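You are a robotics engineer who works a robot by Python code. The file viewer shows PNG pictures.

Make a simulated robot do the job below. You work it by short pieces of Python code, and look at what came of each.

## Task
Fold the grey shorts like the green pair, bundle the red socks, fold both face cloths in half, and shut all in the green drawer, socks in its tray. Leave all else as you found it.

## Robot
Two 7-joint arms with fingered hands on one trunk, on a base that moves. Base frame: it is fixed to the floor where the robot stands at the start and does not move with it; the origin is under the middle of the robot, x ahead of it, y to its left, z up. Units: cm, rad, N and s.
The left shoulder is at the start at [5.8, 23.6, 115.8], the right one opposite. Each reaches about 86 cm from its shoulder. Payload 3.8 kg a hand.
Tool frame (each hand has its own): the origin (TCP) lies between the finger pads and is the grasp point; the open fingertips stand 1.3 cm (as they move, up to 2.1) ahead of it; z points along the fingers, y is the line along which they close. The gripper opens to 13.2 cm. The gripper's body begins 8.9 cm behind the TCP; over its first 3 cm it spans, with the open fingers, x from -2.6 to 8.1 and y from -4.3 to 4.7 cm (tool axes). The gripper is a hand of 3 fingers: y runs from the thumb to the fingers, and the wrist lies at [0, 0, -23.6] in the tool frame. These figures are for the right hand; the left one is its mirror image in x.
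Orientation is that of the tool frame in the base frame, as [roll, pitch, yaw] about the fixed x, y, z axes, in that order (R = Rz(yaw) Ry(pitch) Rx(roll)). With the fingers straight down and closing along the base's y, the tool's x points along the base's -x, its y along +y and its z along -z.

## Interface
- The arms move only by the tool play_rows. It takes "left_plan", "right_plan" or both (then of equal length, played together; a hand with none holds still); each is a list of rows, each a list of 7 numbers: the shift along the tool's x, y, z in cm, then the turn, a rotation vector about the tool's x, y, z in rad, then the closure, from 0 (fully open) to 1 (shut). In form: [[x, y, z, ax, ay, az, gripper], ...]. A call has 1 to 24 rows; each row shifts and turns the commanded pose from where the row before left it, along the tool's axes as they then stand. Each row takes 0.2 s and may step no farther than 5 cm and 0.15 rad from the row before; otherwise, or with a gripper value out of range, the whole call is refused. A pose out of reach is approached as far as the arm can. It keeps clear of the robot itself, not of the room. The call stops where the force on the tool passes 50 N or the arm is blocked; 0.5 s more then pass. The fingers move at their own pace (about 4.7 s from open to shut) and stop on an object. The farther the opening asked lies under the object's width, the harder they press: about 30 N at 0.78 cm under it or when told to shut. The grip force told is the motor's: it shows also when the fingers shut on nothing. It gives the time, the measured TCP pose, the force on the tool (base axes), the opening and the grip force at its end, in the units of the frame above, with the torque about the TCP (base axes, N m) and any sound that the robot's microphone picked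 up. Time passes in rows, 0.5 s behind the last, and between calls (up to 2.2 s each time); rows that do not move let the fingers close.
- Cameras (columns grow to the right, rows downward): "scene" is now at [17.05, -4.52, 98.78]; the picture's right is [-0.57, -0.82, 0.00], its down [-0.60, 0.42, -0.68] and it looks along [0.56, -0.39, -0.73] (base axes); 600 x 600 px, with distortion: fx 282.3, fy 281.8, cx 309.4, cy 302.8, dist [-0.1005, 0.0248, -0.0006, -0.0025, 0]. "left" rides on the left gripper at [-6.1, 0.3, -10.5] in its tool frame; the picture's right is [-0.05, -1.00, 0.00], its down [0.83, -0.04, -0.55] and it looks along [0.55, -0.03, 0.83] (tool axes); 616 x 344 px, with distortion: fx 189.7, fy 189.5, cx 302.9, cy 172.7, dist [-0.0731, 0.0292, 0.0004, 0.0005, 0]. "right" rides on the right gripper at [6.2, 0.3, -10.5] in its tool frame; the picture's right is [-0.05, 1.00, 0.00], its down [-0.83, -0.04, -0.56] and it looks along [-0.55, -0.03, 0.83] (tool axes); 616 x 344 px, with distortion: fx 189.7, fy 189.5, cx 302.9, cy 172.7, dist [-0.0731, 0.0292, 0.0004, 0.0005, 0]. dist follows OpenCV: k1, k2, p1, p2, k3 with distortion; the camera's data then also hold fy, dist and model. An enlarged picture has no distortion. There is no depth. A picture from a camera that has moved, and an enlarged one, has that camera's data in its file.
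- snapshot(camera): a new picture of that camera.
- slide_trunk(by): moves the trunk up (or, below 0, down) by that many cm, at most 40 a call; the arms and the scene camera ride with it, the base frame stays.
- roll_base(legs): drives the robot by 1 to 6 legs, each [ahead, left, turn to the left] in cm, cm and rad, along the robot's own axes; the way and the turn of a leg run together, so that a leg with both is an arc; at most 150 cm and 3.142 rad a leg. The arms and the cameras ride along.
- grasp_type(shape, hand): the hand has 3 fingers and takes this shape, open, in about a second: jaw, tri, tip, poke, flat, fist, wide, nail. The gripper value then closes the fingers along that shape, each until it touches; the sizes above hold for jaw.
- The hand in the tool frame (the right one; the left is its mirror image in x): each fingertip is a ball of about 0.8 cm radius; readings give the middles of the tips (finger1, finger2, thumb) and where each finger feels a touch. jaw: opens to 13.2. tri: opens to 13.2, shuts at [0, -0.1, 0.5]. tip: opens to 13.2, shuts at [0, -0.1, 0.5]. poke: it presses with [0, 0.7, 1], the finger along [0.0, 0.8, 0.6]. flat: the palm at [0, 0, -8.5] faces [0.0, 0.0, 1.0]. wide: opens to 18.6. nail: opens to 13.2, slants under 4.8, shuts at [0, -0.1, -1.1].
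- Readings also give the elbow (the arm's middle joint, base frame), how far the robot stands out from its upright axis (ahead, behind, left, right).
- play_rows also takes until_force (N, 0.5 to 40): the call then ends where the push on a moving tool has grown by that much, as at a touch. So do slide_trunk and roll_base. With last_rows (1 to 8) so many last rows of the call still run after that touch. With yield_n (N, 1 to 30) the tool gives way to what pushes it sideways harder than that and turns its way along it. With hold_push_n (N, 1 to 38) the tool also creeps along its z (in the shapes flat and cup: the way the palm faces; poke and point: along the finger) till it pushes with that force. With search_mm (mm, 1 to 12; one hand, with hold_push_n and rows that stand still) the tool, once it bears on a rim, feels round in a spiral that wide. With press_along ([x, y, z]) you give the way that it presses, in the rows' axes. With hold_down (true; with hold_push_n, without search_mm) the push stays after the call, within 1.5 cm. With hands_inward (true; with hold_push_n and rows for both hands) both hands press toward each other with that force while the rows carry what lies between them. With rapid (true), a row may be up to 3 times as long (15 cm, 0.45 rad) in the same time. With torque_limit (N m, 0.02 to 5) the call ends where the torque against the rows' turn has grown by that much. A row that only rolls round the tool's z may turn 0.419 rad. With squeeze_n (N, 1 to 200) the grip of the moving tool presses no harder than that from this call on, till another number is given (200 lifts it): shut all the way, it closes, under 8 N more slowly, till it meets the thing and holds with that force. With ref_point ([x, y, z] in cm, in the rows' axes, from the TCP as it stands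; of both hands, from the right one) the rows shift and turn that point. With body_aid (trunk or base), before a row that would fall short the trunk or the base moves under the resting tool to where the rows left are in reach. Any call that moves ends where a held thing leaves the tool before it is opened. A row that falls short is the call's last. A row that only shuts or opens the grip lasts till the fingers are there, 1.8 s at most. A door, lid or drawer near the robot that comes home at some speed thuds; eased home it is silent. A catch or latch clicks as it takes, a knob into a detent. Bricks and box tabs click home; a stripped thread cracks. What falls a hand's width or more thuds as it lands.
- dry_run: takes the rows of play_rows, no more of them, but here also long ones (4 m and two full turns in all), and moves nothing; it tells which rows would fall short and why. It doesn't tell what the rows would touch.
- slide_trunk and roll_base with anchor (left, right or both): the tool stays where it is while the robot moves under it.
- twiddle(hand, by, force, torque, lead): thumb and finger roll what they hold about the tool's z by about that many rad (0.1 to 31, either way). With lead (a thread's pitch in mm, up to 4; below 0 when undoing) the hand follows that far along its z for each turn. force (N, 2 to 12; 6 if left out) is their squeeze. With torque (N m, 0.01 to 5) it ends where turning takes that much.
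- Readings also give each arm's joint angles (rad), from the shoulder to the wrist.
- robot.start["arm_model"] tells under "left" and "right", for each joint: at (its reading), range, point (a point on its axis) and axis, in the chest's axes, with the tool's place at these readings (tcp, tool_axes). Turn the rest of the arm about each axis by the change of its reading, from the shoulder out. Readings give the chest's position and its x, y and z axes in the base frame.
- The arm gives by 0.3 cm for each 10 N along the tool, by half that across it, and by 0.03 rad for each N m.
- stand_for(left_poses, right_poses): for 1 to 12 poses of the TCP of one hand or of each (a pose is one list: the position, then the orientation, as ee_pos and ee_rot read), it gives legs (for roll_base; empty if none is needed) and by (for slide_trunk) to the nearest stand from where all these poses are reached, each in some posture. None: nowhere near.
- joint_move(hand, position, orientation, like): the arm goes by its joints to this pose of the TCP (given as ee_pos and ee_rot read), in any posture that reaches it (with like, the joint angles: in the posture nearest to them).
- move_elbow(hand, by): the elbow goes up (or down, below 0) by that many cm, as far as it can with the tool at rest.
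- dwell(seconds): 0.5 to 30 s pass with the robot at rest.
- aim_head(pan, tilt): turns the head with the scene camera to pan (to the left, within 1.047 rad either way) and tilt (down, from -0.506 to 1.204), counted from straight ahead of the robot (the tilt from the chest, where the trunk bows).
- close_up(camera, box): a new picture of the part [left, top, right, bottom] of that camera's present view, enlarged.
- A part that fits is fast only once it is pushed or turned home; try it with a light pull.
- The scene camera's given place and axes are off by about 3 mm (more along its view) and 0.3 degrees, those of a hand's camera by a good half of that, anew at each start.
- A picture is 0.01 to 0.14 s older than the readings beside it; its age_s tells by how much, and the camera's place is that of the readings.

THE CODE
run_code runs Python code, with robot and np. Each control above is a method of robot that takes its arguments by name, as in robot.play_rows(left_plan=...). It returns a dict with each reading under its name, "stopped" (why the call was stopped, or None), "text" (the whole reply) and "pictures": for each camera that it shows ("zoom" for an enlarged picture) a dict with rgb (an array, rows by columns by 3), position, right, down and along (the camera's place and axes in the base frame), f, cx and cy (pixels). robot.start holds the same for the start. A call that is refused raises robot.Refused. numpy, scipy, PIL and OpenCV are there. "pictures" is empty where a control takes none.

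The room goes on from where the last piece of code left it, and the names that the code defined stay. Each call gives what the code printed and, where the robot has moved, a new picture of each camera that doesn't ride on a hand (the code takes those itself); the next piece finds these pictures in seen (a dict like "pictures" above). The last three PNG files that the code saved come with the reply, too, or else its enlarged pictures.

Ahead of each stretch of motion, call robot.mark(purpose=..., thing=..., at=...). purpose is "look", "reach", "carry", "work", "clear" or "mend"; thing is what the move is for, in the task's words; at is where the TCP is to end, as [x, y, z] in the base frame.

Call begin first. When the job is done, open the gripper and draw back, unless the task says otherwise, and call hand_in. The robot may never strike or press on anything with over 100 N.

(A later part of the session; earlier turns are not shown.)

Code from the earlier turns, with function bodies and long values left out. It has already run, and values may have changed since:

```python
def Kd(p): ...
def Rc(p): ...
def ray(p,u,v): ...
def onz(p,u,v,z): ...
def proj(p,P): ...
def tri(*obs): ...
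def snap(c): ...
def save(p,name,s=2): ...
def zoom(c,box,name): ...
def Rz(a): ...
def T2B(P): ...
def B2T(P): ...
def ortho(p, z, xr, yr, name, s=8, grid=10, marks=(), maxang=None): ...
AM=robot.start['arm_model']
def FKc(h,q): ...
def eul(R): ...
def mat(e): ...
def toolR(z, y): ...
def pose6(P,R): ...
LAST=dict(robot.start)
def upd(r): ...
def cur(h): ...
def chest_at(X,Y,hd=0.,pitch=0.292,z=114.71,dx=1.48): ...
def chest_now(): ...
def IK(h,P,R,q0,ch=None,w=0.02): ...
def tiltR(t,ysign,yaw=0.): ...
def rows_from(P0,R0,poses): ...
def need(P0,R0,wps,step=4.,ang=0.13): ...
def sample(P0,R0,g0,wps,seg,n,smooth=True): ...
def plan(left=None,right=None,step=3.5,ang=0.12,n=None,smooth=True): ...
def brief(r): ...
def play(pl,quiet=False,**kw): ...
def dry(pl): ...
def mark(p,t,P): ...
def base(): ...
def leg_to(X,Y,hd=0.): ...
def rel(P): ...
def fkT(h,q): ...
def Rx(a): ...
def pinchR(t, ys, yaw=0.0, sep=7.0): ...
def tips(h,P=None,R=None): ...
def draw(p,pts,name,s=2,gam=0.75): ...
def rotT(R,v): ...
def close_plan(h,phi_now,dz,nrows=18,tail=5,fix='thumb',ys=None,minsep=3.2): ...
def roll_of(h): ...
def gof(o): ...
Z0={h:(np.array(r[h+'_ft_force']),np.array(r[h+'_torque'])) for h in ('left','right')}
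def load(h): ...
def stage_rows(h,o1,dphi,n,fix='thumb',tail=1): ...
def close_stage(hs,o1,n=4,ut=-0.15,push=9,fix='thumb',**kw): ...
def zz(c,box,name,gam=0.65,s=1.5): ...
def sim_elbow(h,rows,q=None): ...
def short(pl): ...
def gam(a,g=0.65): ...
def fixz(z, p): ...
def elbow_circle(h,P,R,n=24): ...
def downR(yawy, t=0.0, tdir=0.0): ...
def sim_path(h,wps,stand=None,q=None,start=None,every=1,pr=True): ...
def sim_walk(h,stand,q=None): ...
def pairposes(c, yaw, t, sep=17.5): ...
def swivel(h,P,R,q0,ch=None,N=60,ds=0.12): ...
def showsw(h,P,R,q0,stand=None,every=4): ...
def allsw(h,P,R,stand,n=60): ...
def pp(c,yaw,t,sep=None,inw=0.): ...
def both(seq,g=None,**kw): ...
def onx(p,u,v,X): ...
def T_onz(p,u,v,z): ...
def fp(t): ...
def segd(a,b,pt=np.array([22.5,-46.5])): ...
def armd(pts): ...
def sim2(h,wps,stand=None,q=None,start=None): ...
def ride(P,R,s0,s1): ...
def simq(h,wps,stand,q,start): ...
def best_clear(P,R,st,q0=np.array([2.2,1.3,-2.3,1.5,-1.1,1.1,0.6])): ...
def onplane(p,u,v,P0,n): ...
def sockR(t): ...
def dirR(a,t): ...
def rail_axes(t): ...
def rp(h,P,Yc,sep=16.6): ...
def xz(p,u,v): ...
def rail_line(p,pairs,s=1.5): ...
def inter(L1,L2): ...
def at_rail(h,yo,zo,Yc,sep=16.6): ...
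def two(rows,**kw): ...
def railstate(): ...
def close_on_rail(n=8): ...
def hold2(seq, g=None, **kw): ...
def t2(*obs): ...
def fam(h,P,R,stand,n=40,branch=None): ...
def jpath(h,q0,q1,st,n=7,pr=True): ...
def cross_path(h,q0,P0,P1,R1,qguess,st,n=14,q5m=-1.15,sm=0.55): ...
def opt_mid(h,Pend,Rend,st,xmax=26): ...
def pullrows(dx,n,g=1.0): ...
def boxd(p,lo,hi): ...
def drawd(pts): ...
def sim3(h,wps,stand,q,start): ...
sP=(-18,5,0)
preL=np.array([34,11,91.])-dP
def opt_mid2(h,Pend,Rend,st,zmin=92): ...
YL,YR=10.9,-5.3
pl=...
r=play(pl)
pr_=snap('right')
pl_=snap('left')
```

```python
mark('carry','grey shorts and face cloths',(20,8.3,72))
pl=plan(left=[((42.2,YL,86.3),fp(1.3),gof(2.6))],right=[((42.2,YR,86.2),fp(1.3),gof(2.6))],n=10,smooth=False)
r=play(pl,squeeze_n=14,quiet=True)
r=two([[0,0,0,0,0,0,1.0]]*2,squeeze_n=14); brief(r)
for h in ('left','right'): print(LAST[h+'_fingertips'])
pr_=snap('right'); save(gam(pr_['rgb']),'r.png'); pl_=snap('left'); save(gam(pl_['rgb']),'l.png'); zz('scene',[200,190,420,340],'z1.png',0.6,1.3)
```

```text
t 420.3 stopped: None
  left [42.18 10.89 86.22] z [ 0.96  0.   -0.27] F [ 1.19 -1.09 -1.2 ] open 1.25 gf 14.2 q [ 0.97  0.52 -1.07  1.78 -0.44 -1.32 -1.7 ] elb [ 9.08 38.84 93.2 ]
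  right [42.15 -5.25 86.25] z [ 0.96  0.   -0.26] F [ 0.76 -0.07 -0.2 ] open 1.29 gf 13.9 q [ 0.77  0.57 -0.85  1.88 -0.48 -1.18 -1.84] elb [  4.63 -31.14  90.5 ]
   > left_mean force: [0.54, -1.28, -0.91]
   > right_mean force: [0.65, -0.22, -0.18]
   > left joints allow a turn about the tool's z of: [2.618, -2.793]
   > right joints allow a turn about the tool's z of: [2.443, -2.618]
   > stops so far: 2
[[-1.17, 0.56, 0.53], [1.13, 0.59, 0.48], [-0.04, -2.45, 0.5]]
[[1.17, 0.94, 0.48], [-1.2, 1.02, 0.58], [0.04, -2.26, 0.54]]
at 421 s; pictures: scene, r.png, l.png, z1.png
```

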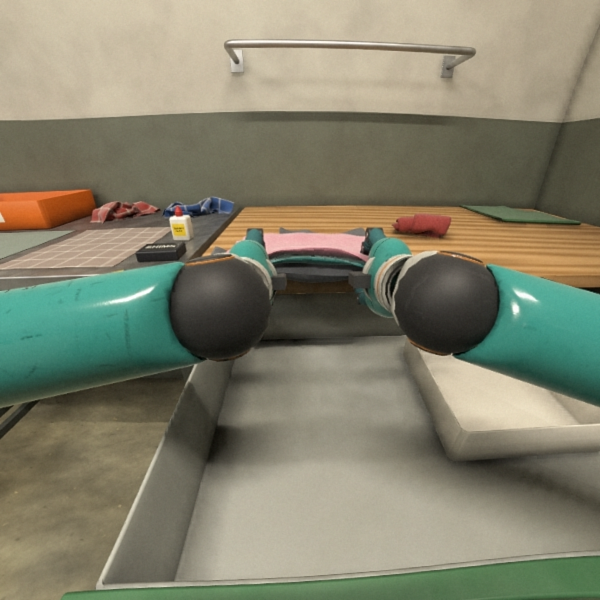

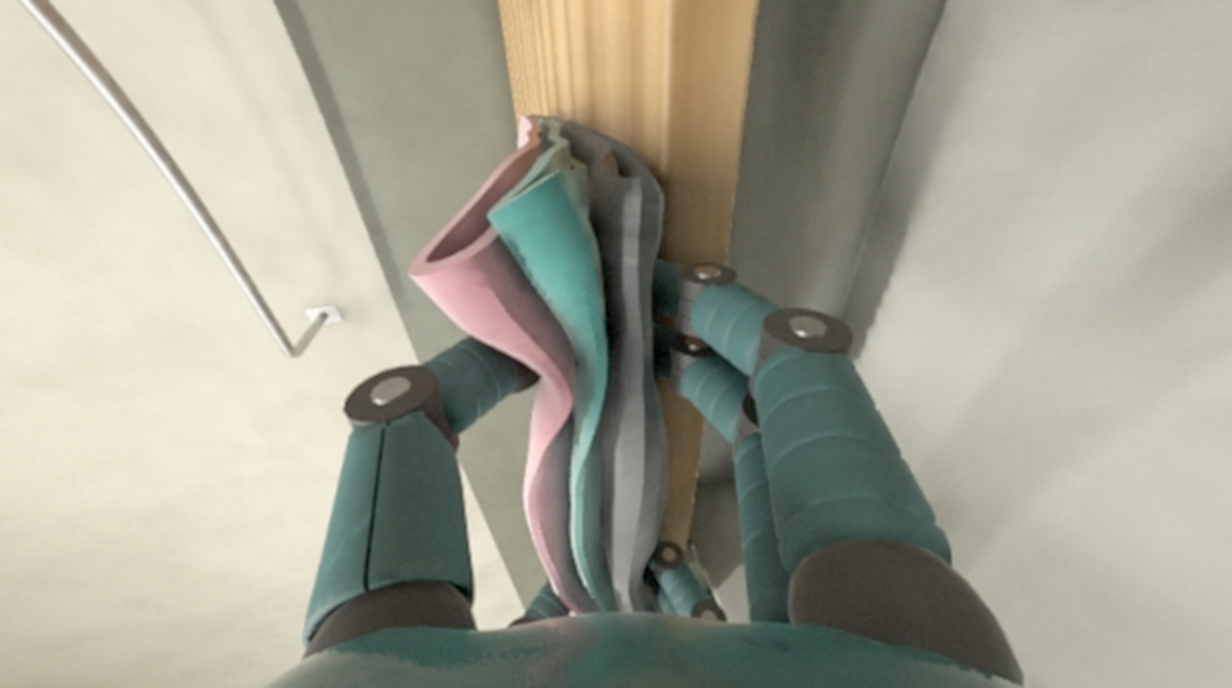

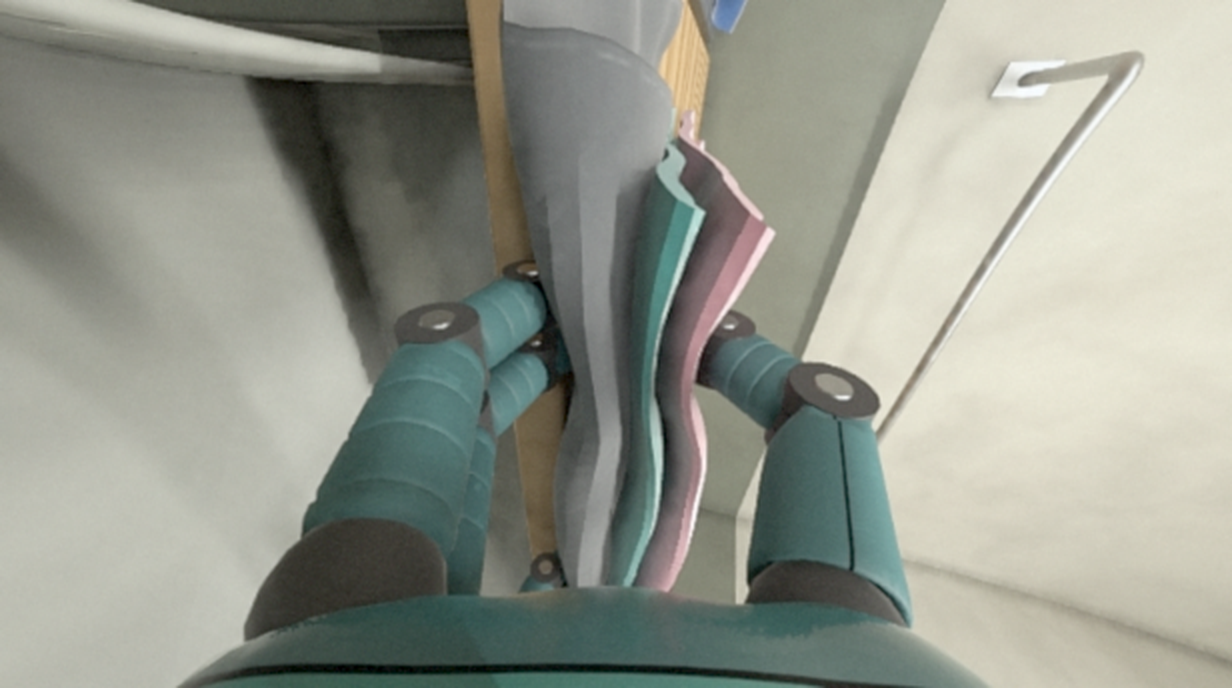

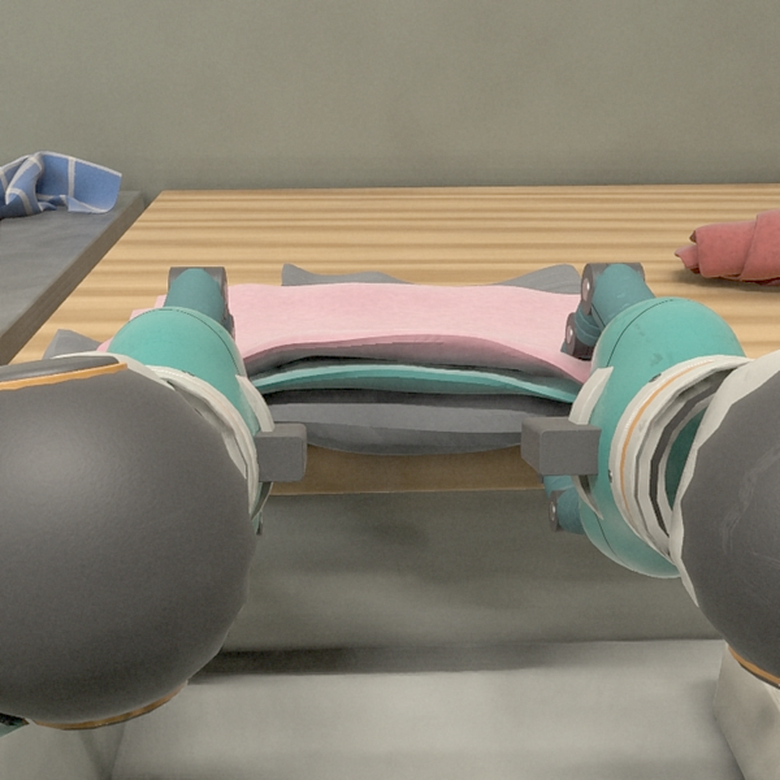

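```python
pl=hold2([(39,1.6,86.0,1.33),(33.5,0.3,84.3,1.3)],step=1.1); dry(pl)
r=play(pl)
pr_=snap('right'); save(gam(pr_['rgb']),'r.png'); pl_=snap('left'); save(gam(pl_['rgb']),'l.png'); zz('scene',[170,190,450,400],'z1.png',0.6,1.3)
```

```text
every row is in reach
left fingertips at the last pose, as now bent (base frame): [[35.1, -1.1, 83.6], [34.4, -3.3, 83.6], [35.5, -2.5, 86.6]]
right fingertips at the last pose, as now bent (base frame): [[29.4, -18.7, 83.2], [30.2, -16.5, 83.2], [30.6, -17.9, 86.3]]
t 425.7 stopped: None
  left [33.43  8.41 84.31] z [ 0.96 -0.   -0.26] F [ 1.22 -1.19 -1.5 ] open 1.29 gf 14.1 q [ 0.85  0.46 -1.18  1.94 -0.61 -1.49 -1.7 ] elb [ 5.59 37.96 89.8 ]
  right [33.51 -7.72 84.3 ] z [ 0.97  0.   -0.26] F [ 0.89  0.49 -0.1 ] open 1.29 gf 13.8 q [ 0.56  0.66 -0.9   2.11 -0.63 -1.25 -1.81] elb [ -1.73 -34.94  89.01]
   > left joints allow a turn about the tool's z of: [2.793, -2.967]
   > right joints allow a turn about the tool's z of: [2.618, -2.618]
   > stops so far: 2
at 427 s; pictures: scene, r.png, l.png, z1.png
```

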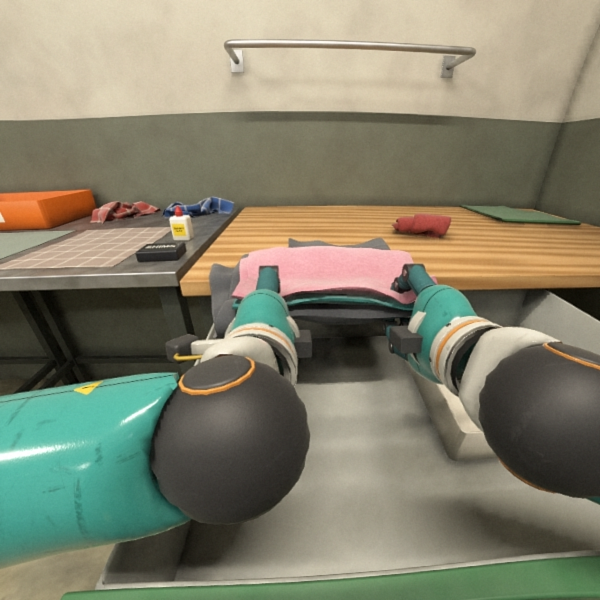

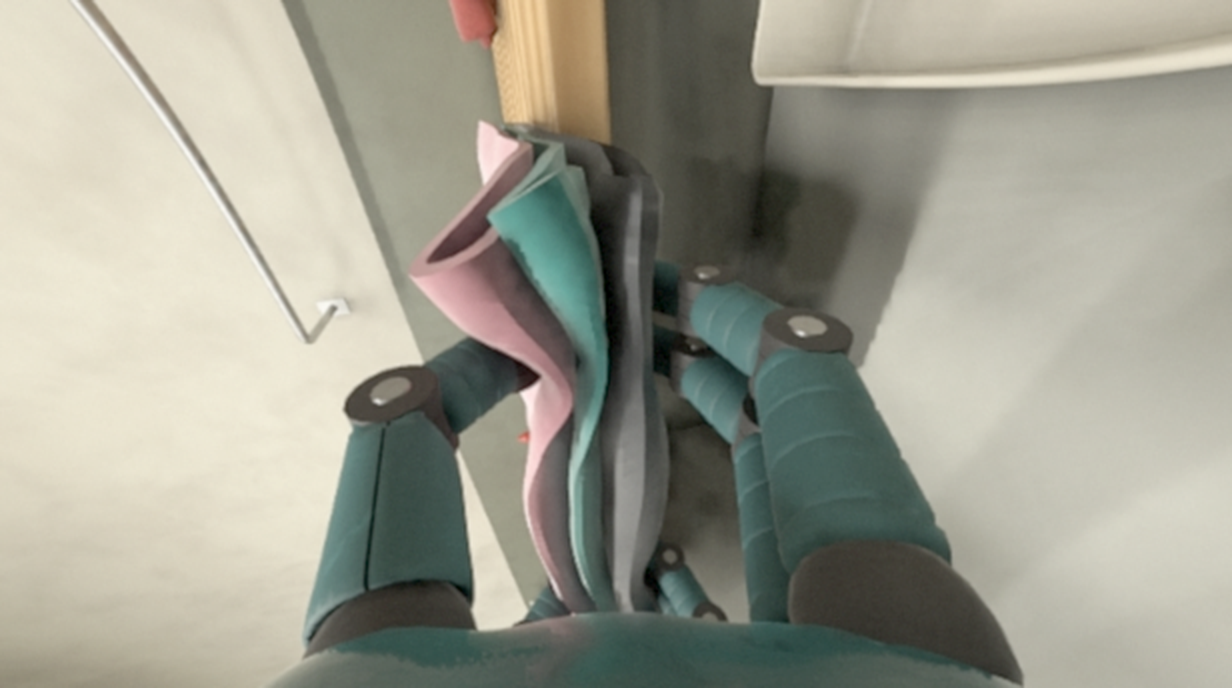

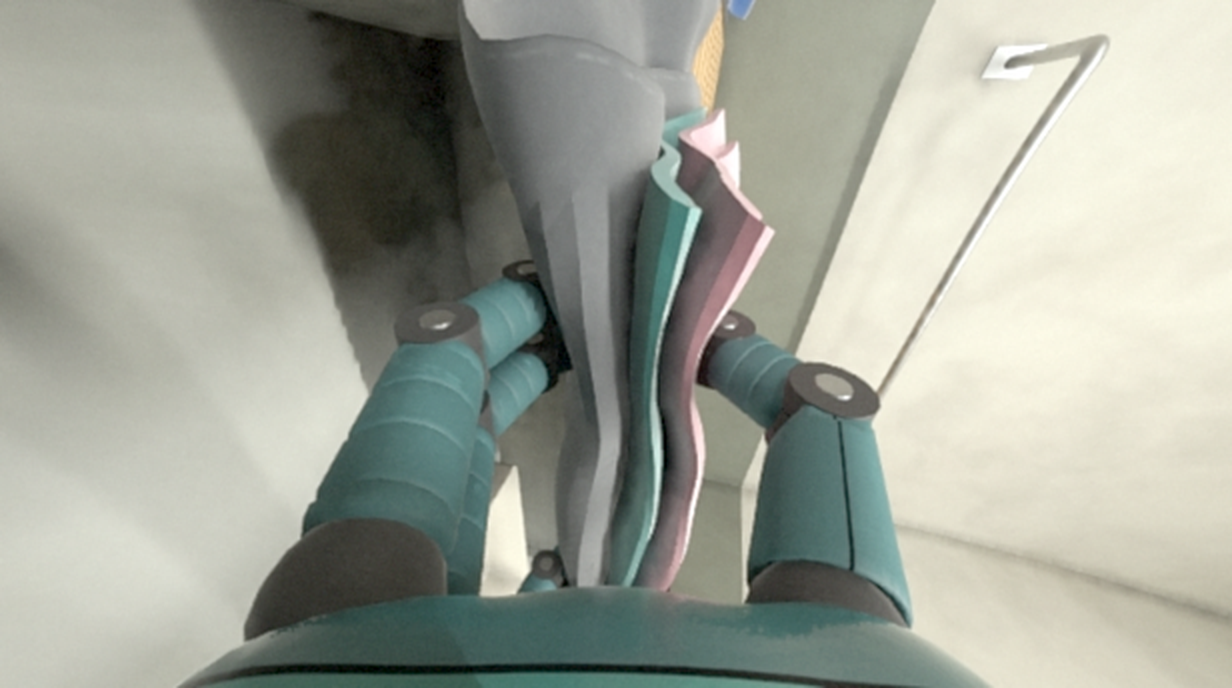

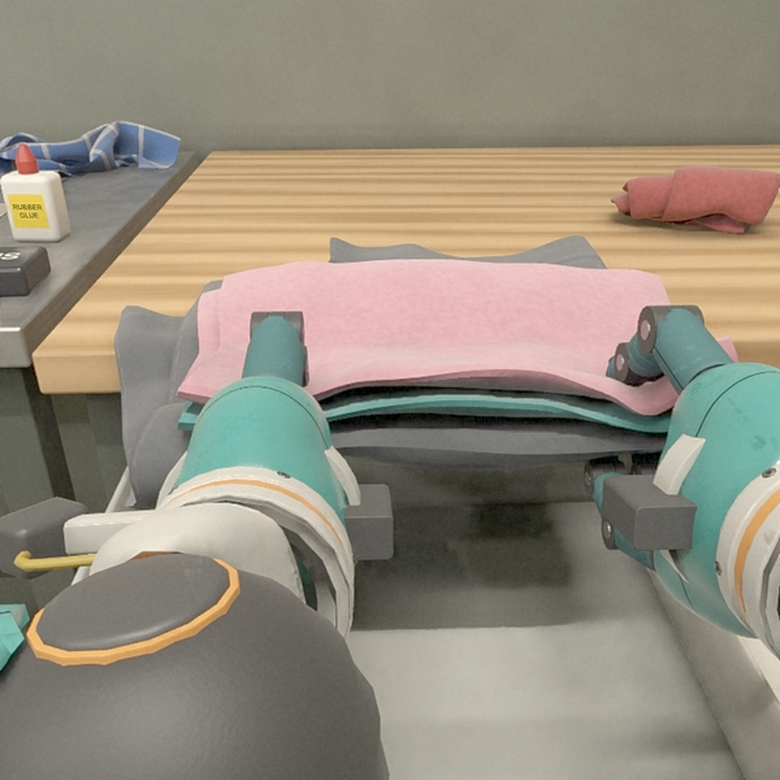

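```python
def hand_clear(X,z,t,o=1.3):
    y_,z_=rail_axes(t); P=np.array([X,0,z]); m=1e9
    for yy,zz_ in [(5.2+0.3*(o-1.3),-4.8),(4.9,-9),(4.9,-12),(4.7,-14),(4.3,-17),(4.5,-20),(5.6,-23.6)]:
        m=min(m,boxd(P+yy*y_+zz_*z_,(6.2,-50,60),(8.4,50,80.5)))
    return m
seq=[(29.5,0.3,81.2,1.15),(26.5,0.3,78.2,0.93),(23.2,0.3,74.6,0.66),(20.3,0.3,71.4,0.42)]
prev=(33.5,0.3,84.3,1.3)
for s in seq:
    print(s,[round(hand_clear(*(np.array(prev)[[0,2,3]]*(1-a)+np.array(s)[[0,2,3]]*a)),1) for a in (0.5,1)]); prev=s
pl=hold2(seq,step=1.1,ang=0.06); print(len(pl['left_plan'])); dry(pl)
for h in ('left','right'):
    e=sim_elbow(h,pl[h+'_plan']); print(np.round(e[::5],2)); print(e[-1])
```

```text
(29.5, 0.3, 81.2, 1.15) [np.float64(5.0), np.float64(4.9)]
(26.5, 0.3, 78.2, 0.93) [np.float64(4.9), np.float64(4.7)]
(23.2, 0.3, 74.6, 0.66) [np.float64(3.9), np.float64(3.4)]
(20.3, 0.3, 71.4, 0.42) [np.float64(3.0), np.float64(2.5)]
17
every row is in reach
left fingertips at the last pose, as now bent (base frame): [[22.0, 3.1, 70.7], [21.2, 0.8, 70.7], [24.3, 1.1, 72.0]]
right fingertips at the last pose, as now bent (base frame): [[15.9, -14.5, 70.6], [16.7, -12.2, 70.5], [19.0, -14.3, 71.9]]
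[[ 5.22 37.96 89.53  0.84  0.45 -1.18  1.96 -0.59 -1.51 -1.71  0.  ]
 [ 3.57 37.82 88.37  0.78  0.44 -1.17  2.03 -0.45 -1.59 -1.77  0.  ]
 [ 2.59 37.26 87.6   0.74  0.41 -1.1   2.06 -0.18 -1.67 -1.85  0.  ]
 [ 1.78 36.4  86.92  0.71  0.37 -1.    2.01  0.1  -1.73 -1.91  0.  ]]
[ 1.63 36.19 86.78  0.71  0.36 -0.99  1.99  0.15 -1.73 -1.93  0.  ]
[[ -2.1  -35.05  88.91   0.55   0.66  -0.91   2.13  -0.61  -1.27  -1.82   0.  ]
 [ -3.47 -35.36  88.55   0.5    0.67  -0.92   2.21  -0.44  -1.38  -1.89   0.  ]
 [ -3.26 -35.07  88.45   0.51   0.65  -0.88   2.24  -0.14  -1.51  -1.98   0.  ]
 [ -2.76 -34.29  88.17   0.52   0.63  -0.82   2.19   0.16  -1.62  -2.03   0.  ]]
[ -2.66 -34.08  88.09   0.52   0.62  -0.81   2.17   0.22  -1.63  -2.04   0.  ]
at 429 s; pictures: scene
```

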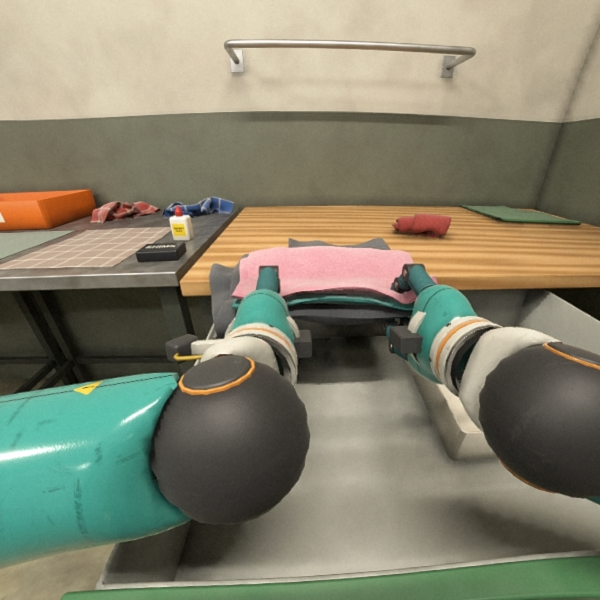

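```python
pl=hold2(seq[:3]+[(21.3,0.3,72.8,0.52)],step=1.1,ang=0.06)
r=play(pl)
pr_=snap('right'); save(gam(pr_['rgb'],0.8),'r.png'); pl_=snap('left'); save(gam(pl_['rgb'],0.8),'l.png')
```

```text
t 435.1 stopped: None
  left [21.35  8.39 72.81] z [ 0.5   0.   -0.87] F [ 1.15 -1.31 -0.6 ] open 1.25 gf 14.2 q [ 0.72  0.38 -1.03  2.03  0.07 -1.73 -1.89] elb [ 2.14 36.57 87.11]
  right [21.23 -7.81 72.88] z [ 0.5  -0.01 -0.87] F [0.97 1.25 0.  ] open 1.29 gf 14.1 q [ 0.52  0.63 -0.84  2.22  0.12 -1.62 -2.02] elb [ -2.82 -34.45  88.29]
   > left joints allow a turn about the tool's z of: [2.967, -1.92]
   > right joints allow a turn about the tool's z of: [2.094, -2.618]
   > stops so far: 2
at 436 s; pictures: scene, r.png, l.png
```

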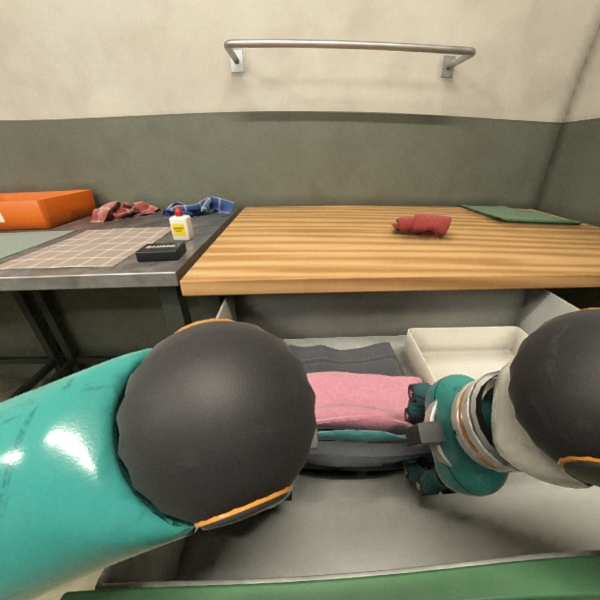

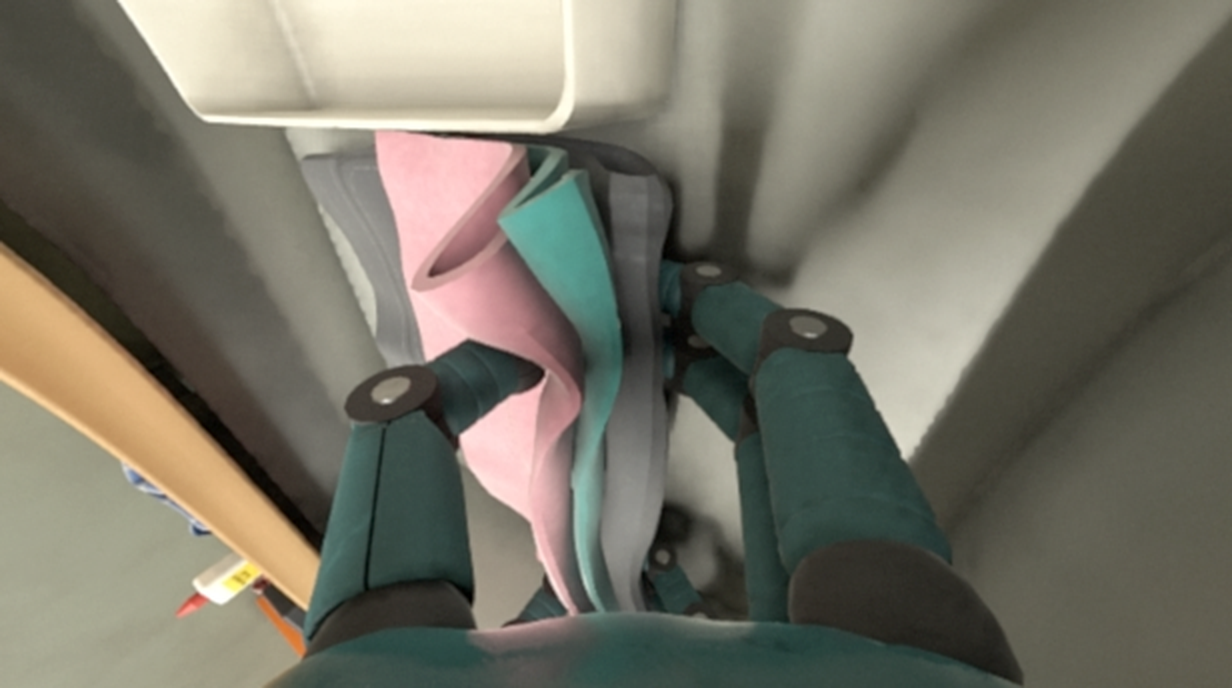

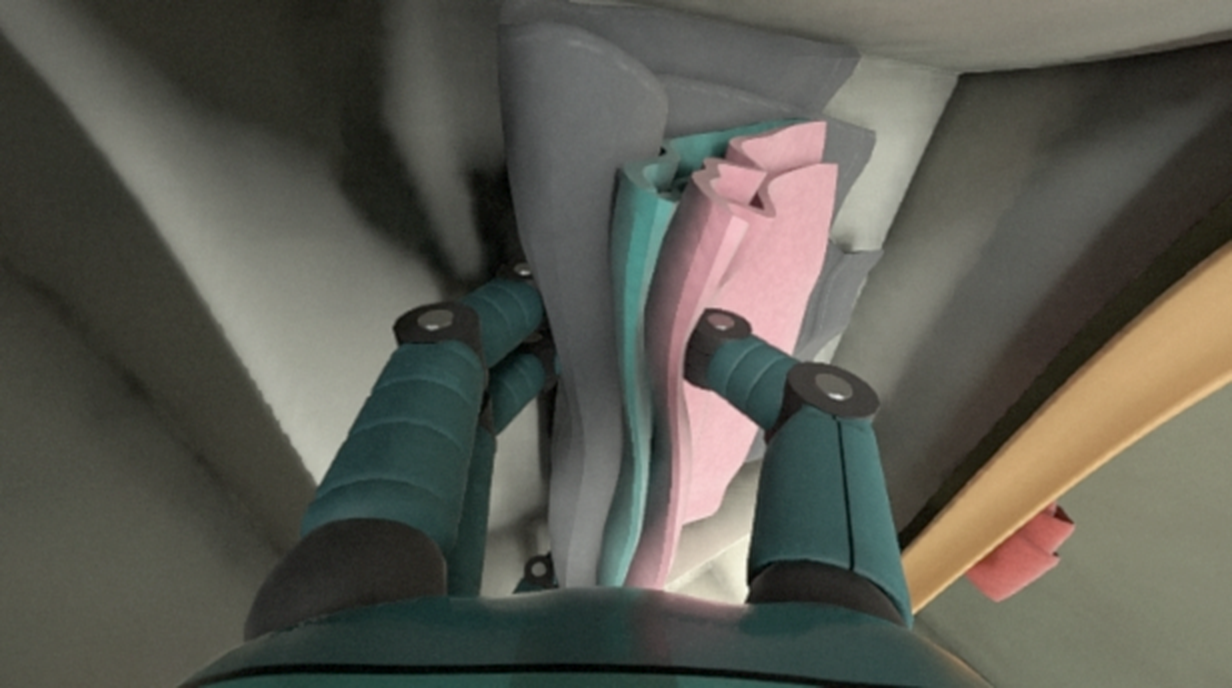

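```python
print(cur('left'),cur('right'),base())
```

```text
(array([21.35,  8.39, 72.81]), array([[-0.3 , -0.83,  0.47],
       [-0.95,  0.26, -0.15],
       [-0.  , -0.5 , -0.87]])) (array([21.23, -7.81, 72.88]), array([[-0.3 , -0.83,  0.47],
       [-0.95,  0.26, -0.15],
       [ 0.01, -0.5 , -0.87]])) (array([-17.65,   5.25]), 0.008000000000000007)
at 436 s; pictures: none, as the robot has not moved
```

```python
s=snap('scene'); l=snap('left'); r_=snap('right')
save((255*(s['rgb']/255)**0.7).astype(np.uint8),'s.png',1.6)
save((255*(l['rgb']/255)**0.7).astype(np.uint8),'l.png',1.6)
save((255*(r_['rgb']/255)**0.7).astype(np.uint8),'r.png',1.6)
print(LAST['left_fingertips'] if 'left_fingertips' in LAST else [k for k in LAST])
```

```text
[[-1.18, 0.71, 0.71], [1.23, 0.7, 0.69], [0.01, -2.33, 0.33]]
at 438 s; pictures: s.png, l.png, r.png
```

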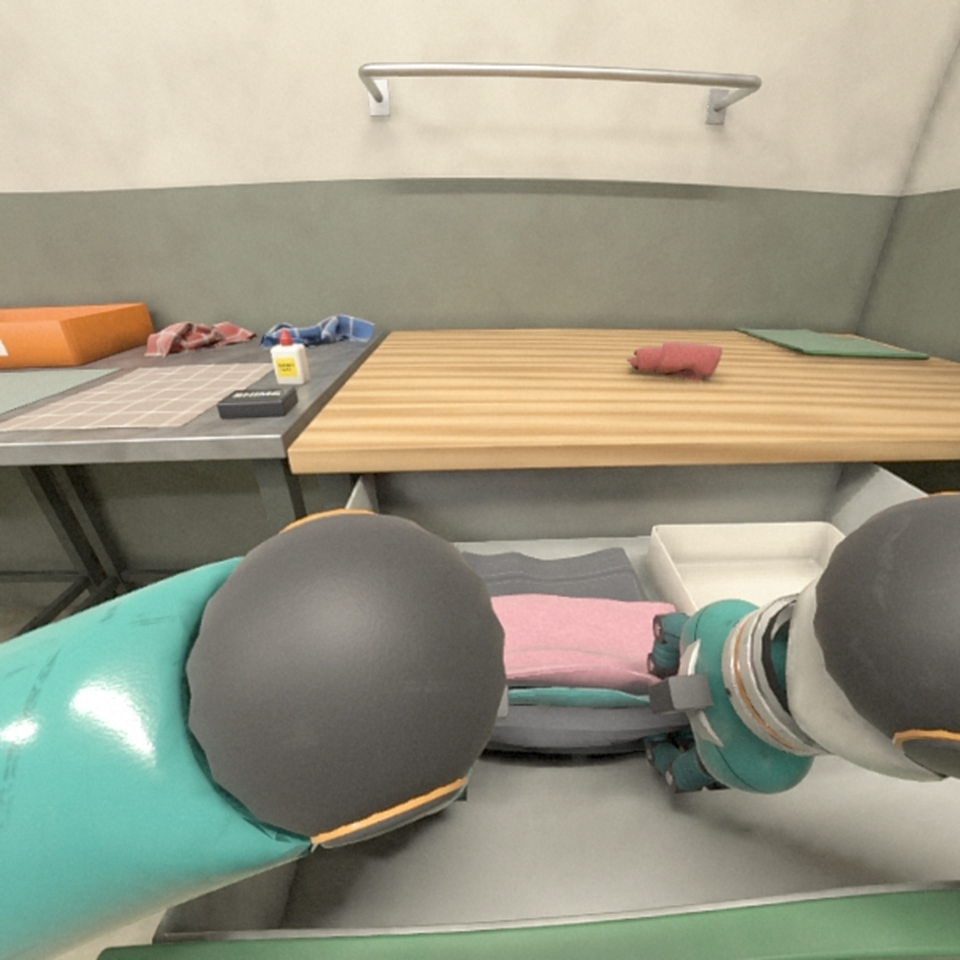

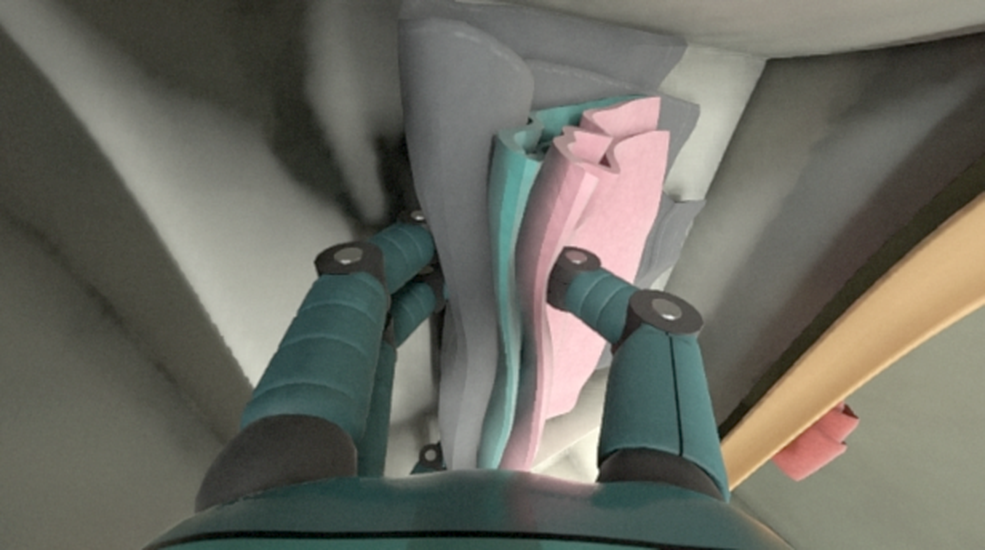

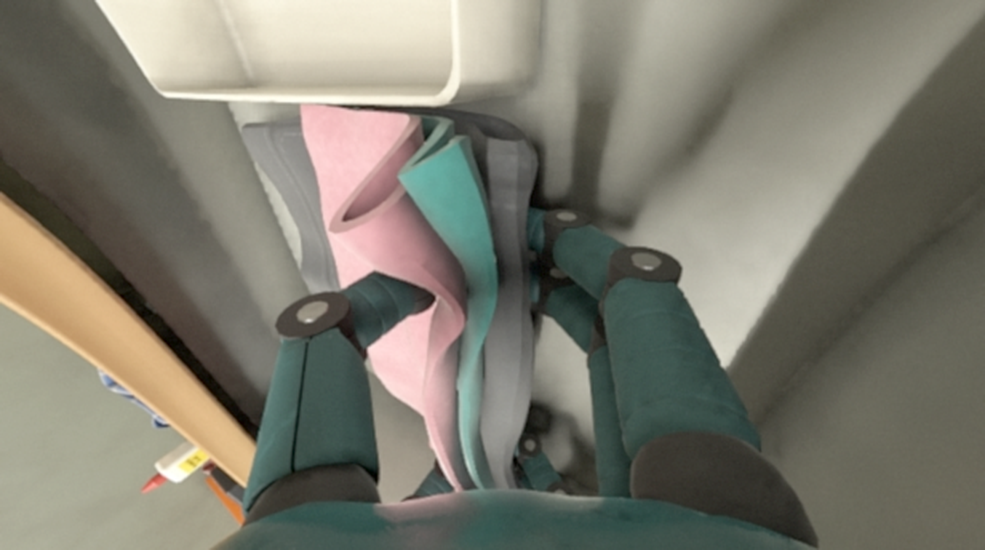

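```python
for X,z,t,o in [(21.3,72.8,.52,1.3),(20.3,71.4,.42,1.3),(20.0,71.0,.42,1.3),(19.5,71.2,.36,3),(19,71.6,.3,4),(18.3,73,.22,6),(18.3,75,.22,6),(18.5,78,.25,6),(19.5,82,.35,6),(21,86,.5,6),(17.8,72,.2,6),(17.5,72,.15,6)]:
    y_,z_=rail_axes(t)
    f=np.array([X,0,z])+y_*(o/2+.8)+z_*.6; th=np.array([X,0,z])-y_*(o/2+.8)+z_*.5
    print(X,z,t,o,'clear %.1f'%hand_clear(X,z,t,o),'finger',f,'thumb',th)
for h,Y in (('left',8.4),('right',-7.8)):
    sim3(h,[((20.2,Y,71.3),fp(.42)),((19,Y,71.6),fp(.3)),((18.3,Y,73),fp(.22)),((18.5,Y,78),fp(.25)),((21,Y,84),fp(.4)),((26,Y,92),fp(.7))],(-17.65,5.25,0.008),np.array(LAST[h+'_joint angles']),cur(h))
print(AM['right']['range'],AM['left']['range'])
print(LAST['left_opening'],LAST['right_opening'],LAST['right_fingertips'],LAST['left_fingertips'])
```

```text
21.3 72.8 0.52 1.3 clear 2.7 finger [20.34 -0.   71.56] thumb [22.81  0.   73.09]
20.3 71.4 0.42 1.3 clear 2.5 finger [19.22 -0.   70.26] thumb [21.83  0.   71.53]
20.0 71.0 0.42 1.3 clear 2.1 finger [18.92 -0.   69.86] thumb [21.53  0.   71.13]
19.5 71.2 0.36 3 clear 2.3 finger [17.56 -0.   69.83] thumb [21.83  0.   71.54]
19 71.6 0.3 4 clear 2.6 finger [16.5 -0.  70.2] thumb [21.82  0.   71.95]
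18.3 73 0.22 6 clear 2.4 finger [14.72 -0.   71.59] thumb [22.12  0.   73.34]
18.3 75 0.22 6 clear 2.4 finger [14.72 -0.   73.59] thumb [22.12  0.   75.34]
18.5 78 0.25 6 clear 2.6 finger [14.97 -0.   76.48] thumb [22.31  0.   78.46]
19.5 82 0.35 6 clear 5.0 finger [16.14 -0.   80.13] thumb [23.24  0.   82.83]
21 86 0.5 6 clear 7.9 finger [17.95 -0.   83.65] thumb [24.57  0.   87.38]
17.8 72 0.2 6 clear 2.0 finger [14.19 -0.   70.66] thumb [21.62  0.   72.26]
17.5 72 0.15 6 clear 1.8 finger [13.83 -0.   70.84] thumb [21.33  0.   72.07]
l [20.2  8.4 71.3] elb [ 2. 36. 86.] rack 55 drawer 10 err 0.00 [ 0.72  0.36 -0.99  2.01  0.15 -1.75 -1.91]
l [19.   8.4 71.6] elb [ 2. 36. 86.] rack 55 drawer 10 err 0.00 [ 0.73  0.34 -0.93  2.    0.27 -1.82 -1.94]
l [18.3  8.4 73. ] elb [ 3. 35. 87.] rack 55 drawer 11 err 0.00 [ 0.75  0.32 -0.88  2.01  0.37 -1.9  -1.95]
l [18.5  8.4 78. ] elb [ 8. 36. 90.] rack 55 drawer 12 err 0.00 [ 0.91  0.39 -0.93  2.11  0.52 -1.98 -1.79]
l [21.   8.4 84. ] elb [13. 37. 96.] rack 55 drawer 17 err 0.00 [ 1.14  0.48 -1.02  2.2   0.63 -1.98 -1.6 ]
l [26.   8.4 92. ] elb [ 17.  37. 103.] rack 55 drawer 23 err 0.00 [ 1.37  0.56 -1.1   2.28  0.56 -1.98 -1.51]
r [20.2 -7.8 71.3] elb [ -3. -34.  88.] rack 12 drawer 10 err 0.00 [ 0.53  0.63 -0.81  2.2   0.22 -1.65 -2.04]
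r [19.  -7.8 71.6] elb [ -2. -34.  88.] rack 13 drawer 10 err 0.00 [ 0.56  0.61 -0.76  2.19  0.36 -1.73 -2.06]
r [18.3 -7.8 73. ] elb [ -1. -33.  88.] rack 13 drawer 10 err 0.00 [ 0.59  0.6  -0.72  2.2   0.47 -1.82 -2.06]
r [18.5 -7.8 78. ] elb [  1. -33.  89.] rack 14 drawer 10 err 0.00 [ 0.65  0.6  -0.66  2.31  0.52 -1.96 -2.03]
r [21.  -7.8 84. ] elb [  6. -34.  93.] rack 12 drawer 10 err 0.00 [ 0.82  0.7  -0.71  2.41  0.59 -1.98 -1.88]
r [26.  -7.8 92. ] elb [ 10. -35.  97.] rack 12 drawer 14 err 0.04 [ 0.97  0.76 -0.72  2.48  0.46 -1.98 -1.86]
[[-1.15192, 2.96706], [-0.40143, 2.56563], [-2.56563, 2.56563], [0.03491, 2.51327], [-2.86234, 2.86234], [-2.00713, 2.00713], [-3.00197, 3.00197]] [[-1.15192, 2.96706], [-0.40143, 2.56563], [-2.56563, 2.56563], [0.03491, 2.51327], [-2.86234, 2.86234], [-2.00713, 2.00713], [-3.00197, 3.00197]]
1.25 1.29 [[1.21, 1.08, 0.6], [-1.19, 1.12, 0.58], [0.03, -1.99, 0.4]] [[-1.18, 0.71, 0.71], [1.23, 0.7, 0.69], [0.01, -2.33, 0.33]]
at 438 s; pictures: none, as the robot has not moved
```

```python
mark('carry','grey shorts and face cloths',(20.1,-7.8,71.1))
r=play(hold2([(20.1,0.3,71.1,0.42)],n=4))
mark('clear','grey shorts and face cloths',(18.3,-7.8,72))
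sep=16.2
wl=[((19.3,0.3+sep/2,71.1),fp(.34),gof(3.4)),((18.3,0.3+sep/2,72.0),fp(.23),gof(6))]
wr=[((19.3,0.3-sep/2,71.1),fp(.34),gof(3.4)),((18.3,0.3-sep/2,72.0),fp(.23),gof(6))]
r=play(plan(left=wl,right=wr,n=10,smooth=False))
l=snap('left'); r_=snap('right')
save((255*(l['rgb']/255)**0.7).astype(np.uint8),'l.png',1.6)
save((255*(r_['rgb']/255)**0.7).astype(np.uint8),'r.png',1.6)
```

```text
t 439.6 stopped: None
  left [20.1   8.33 71.12] z [ 0.41 -0.   -0.91] F [ 1.35 -0.94  2.8 ] open 1.18 gf 13.7 q [ 0.71  0.37 -1.    1.99  0.15 -1.72 -1.91] elb [ 1.77 36.45 86.9 ]
  right [20.11 -7.77 71.1 ] z [ 0.41  0.01 -0.91] F [1.43 0.77 2.6 ] open 1.29 gf 13.6 q [ 0.52  0.63 -0.82  2.18  0.21 -1.62 -2.03] elb [ -2.84 -34.36  88.11]
   > left joints allow a turn about the tool's z of: [2.967, -1.92]
   > right joints allow a turn about the tool's z of: [2.094, -2.618]
   > stops so far: 2
t 442.1 stopped: None
  left [18.27  8.47 71.96] z [ 0.22  0.   -0.97] F [ 0.22 -0.35 -0.2 ] open 6.04 gf 0.1 q [ 0.74  0.34 -0.91  1.98  0.36 -1.85 -1.95] elb [ 2.64 35.35 87.21]
  right [18.29 -7.83 71.99] z [ 0.22 -0.   -0.97] F [0.79 0.15 0.  ] open 6.04 gf 0.0 q [ 0.57  0.59 -0.74  2.16  0.44 -1.78 -2.07] elb [ -1.21 -33.22  88.2 ]
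   > left joints allow a turn about the tool's z of: [2.793, -1.92]
   > right joints allow a turn about the tool's z of: [2.269, -2.443]
   > stops so far: 2
at 442 s; pictures: scene, l.png, r.png
```

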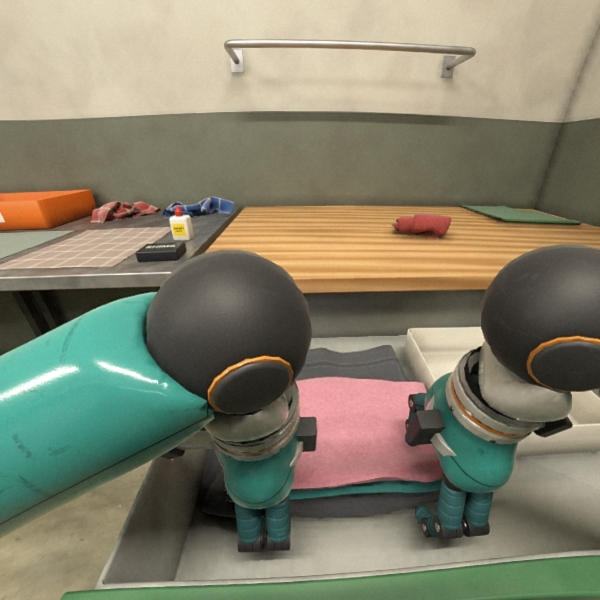

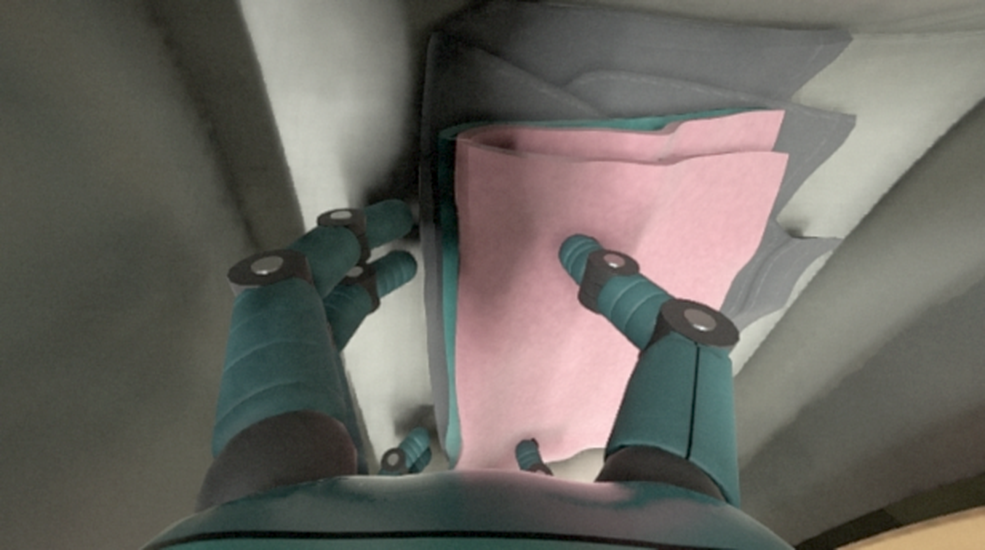

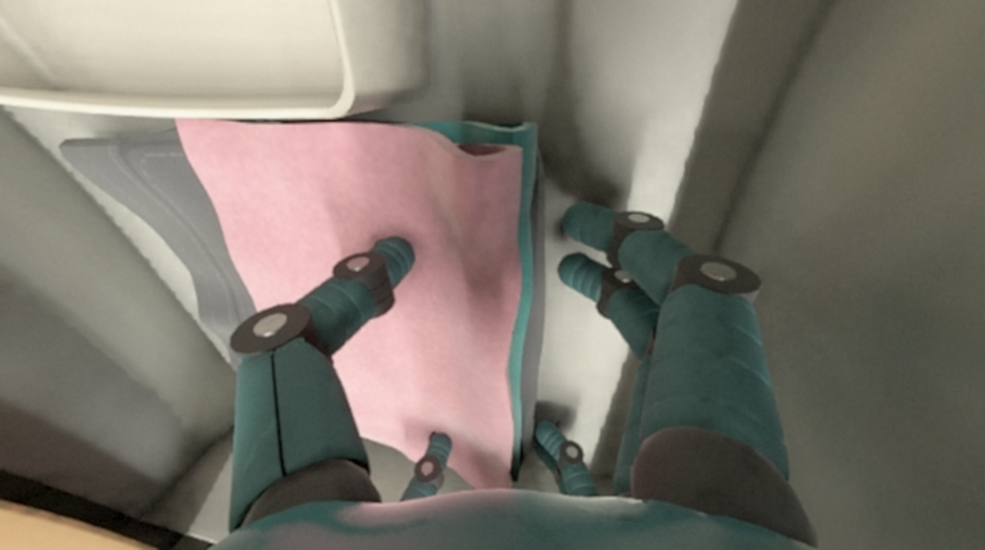

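```python
p=zz('scene',[372,175,472,275],'z.png',0.7,1.4)
print(p['rgb'].shape,B2T(p['position']))
print(LAST['text'])
```

```text
(600, 600, 3) [  2.     5.08 102.09]
t: 442.1
left_ee_pos: [19.97, 2.55, 71.96]
left_ee_rot: [-2.917, 0.005, -1.88]
left_ft_force: [0.1, -0.4, -0.2]
left_torque: [0.08, -0.02, 0.01]
left_opening: 6.04
left_grip_force: 0.1
left_shape: jaw
left_fingertips: [[-1.19, 3.76, 0.5], [1.19, 3.77, 0.56], [-0.01, -4.03, 0.31]]
left_joint angles: [0.738, 0.337, -0.909, 1.976, 0.363, -1.847, -1.95]
left_elbow: [13.2, 32.9, 87.21]
right_ee_pos: [15.07, -12.99, 71.99]
right_ee_rot: [-2.917, -0.002, -1.878]
right_ft_force: [0.8, -0.1, 0.0]
right_torque: [0.02, 0.12, 0.0]
right_opening: 6.04
right_grip_force: 0.0
right_shape: jaw
right_fingertips: [[1.16, 3.79, 0.46], [-1.19, 3.78, 0.47], [-0.01, -4.08, 0.45]]
right_joint angles: [0.567, 0.593, -0.738, 2.161, 0.44, -1.778, -2.072]
right_elbow: [-11.19, -31.3, 88.2]
left joints allow a turn about the tool's z of: [2.793, -1.92]
right joints allow a turn about the tool's z of: [2.269, -2.443]
trunk travel left (down, up): [-44.6, 3.5]
robot x, y, heading: [-15.25, 10.34, -0.299]
stands out: [42.0, 28.0, 36.0, 46.0]
chest position: [-14.14, 10.14, 115.1]
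chest axes: [[0.9191, -0.282, -0.2751], [0.2934, 0.956, 0.0], [0.263, -0.0807, 0.9614]]
head pan, tilt: [-0.052, 0.497]
stops so far: 2
at 442 s; pictures: z.png
```

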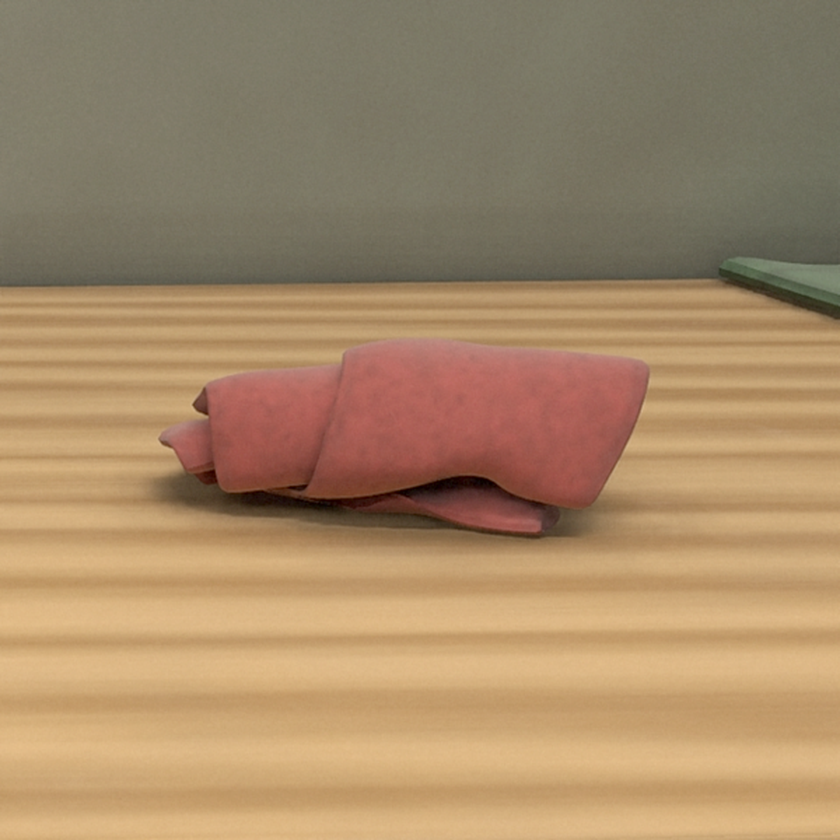

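```python
s0=(-17.65,5.25,0.008); s1=(-13.2,5,0.2)
qr=np.array(LAST['right_joint angles']); ql=np.array(LAST['left_joint angles'])
RG=dirR(-0.3,0.87)
Ppre,Rpre=ride((55,-21,97),RG,s1,s0); print(Ppre)
wr=[((18.7,-7.8,77),fp(.26)),((23,-9,84),fp(.45)),((34,-18,93),dirR(-0.25,.72)),(Ppre,Rpre)]
q=sim3('right',wr,s0,qr,cur('right'))
wl=[((18.7,8.2,77),fp(.26)),((22,8,84),fp(.4)),((26,15,92),fp(.6)),((25,24,93),dirR(0.1,.62))]
q2=sim3('left',wl,s0,ql,cur('left'))
print('after step')
q=sim3('right',[((55,-21,97),RG),((64,-23.3,93),RG),((69.5,-24.8,89.5),RG),((69.5,-24.8,86.6),RG),((66,-24,98),RG),((48,-24,98),dirR(-0.1,.7)),((37,-24.8,92),dirR(0,.45)),((35.5,-24.8,78),dirR(0,.42)),((30.5,-24.8,72),dirR(0,.4)),((30,-24.8,80),dirR(0,.35)),((30,-22,90),dirR(0,.6))],s1,q,((55,-21,97),RG))
```

```text
[ 44.34 -33.29  97.  ]
r [18.7 -7.8 77. ] elb [  1. -33.  89.] rack 13 drawer 10 err 0.00 [ 0.63  0.6  -0.68  2.29  0.49 -1.92 -2.04]
r [23. -9. 84.] elb [  4. -34.  91.] rack 13 drawer 10 err 0.00 [ 0.73  0.65 -0.6   2.38  0.48 -1.97 -2.05]
r [ 34. -18.  93.] elb [  7. -37.  96.] rack 10 drawer 11 err 0.00 [ 0.84  0.79 -0.4   2.26  0.41 -1.9  -2.06]
r [ 44.34 -33.29  97.  ] elb [  6. -41. 100.] rack 6 drawer 16 err 0.00 [ 0.87  0.94 -0.25  1.88  0.36 -1.62 -2.15]
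l [18.7  8.2 77. ] elb [ 6. 35. 88.] rack 55 drawer 12 err 0.00 [ 0.85  0.35 -0.9   2.09  0.44 -1.98 -1.86]
l [22.  8. 84.] elb [13. 36. 95.] rack 54 drawer 16 err 0.00 [ 1.12  0.46 -0.99  2.17  0.61 -1.98 -1.65]
l [26. 15. 92.] elb [ 14.  43. 101.] rack 56 drawer 23 err 0.00 [ 1.19  0.71 -0.87  2.36  0.66 -1.97 -1.69]
l [25. 24. 93.] elb [  9.  50. 100.] rack 63 drawer 29 err 0.55 [ 1.    0.9  -0.64  2.48  0.7  -1.98 -1.76]
after step
r [ 55. -21.  97.] elb [ 19. -35. 100.] rack 11 drawer 22 err 0.00 [ 0.87  0.94 -0.25  1.88  0.36 -1.62 -2.15]
r [ 64.  -23.3  93. ] elb [ 22. -32. 100.] rack 12 drawer 22 err 0.00 [ 0.99  0.87 -0.31  1.44  0.33 -1.32 -2.27]
r [ 69.5 -24.8  89.5] elb [ 24. -29. 101.] rack 15 drawer 24 err 0.00 [ 1.11  0.79 -0.36  1.07  0.31 -1.09 -2.36]
r [ 69.5 -24.8  86.6] elb [ 24. -28. 100.] rack 18 drawer 25 err 0.00 [ 1.09  0.76 -0.37  1.02  0.29 -1.02 -2.34]
r [ 66. -24.  98.] elb [ 24. -31. 103.] rack 15 drawer 25 err 0.00 [ 1.11  0.89 -0.3   1.36  0.38 -1.35 -2.35]
r [ 48. -24.  98.] elb [ 14. -41. 102.] rack 5 drawer 22 err 0.00 [ 0.67  1.11  0.    2.06  0.76 -1.65 -2.32]
r [ 37.  -24.8  92. ] elb [  8. -44. 100.] rack 2 drawer 20 err 0.00 [ 0.37  1.12  0.18  2.26  0.99 -1.74 -2.35]
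r [ 35.5 -24.8  78. ] elb [  3. -43.  95.] rack 2 drawer 15 err 0.00 [ 0.18  0.97 -0.02  2.16  0.69 -1.46 -2.41]
r [ 30.5 -24.8  72. ] elb [ -3. -43.  94.] rack 4 drawer 13 err 0.00 [ 0.02  0.9  -0.08  2.18  0.55 -1.34 -2.4 ]
r [ 30.  -24.8  80. ] elb [  0. -45.  97.] rack 2 drawer 15 err 0.00 [ 0.07  1.01  0.06  2.32  0.78 -1.56 -2.35]
r [ 30. -22.  90.] elb [  7. -46. 124.] rack 0 drawer 18 err 1.08 [-1.12  1.93  1.03  2.48  0.77 -0.98 -1.56]
at 442 s; pictures: none, as the robot has not moved
```

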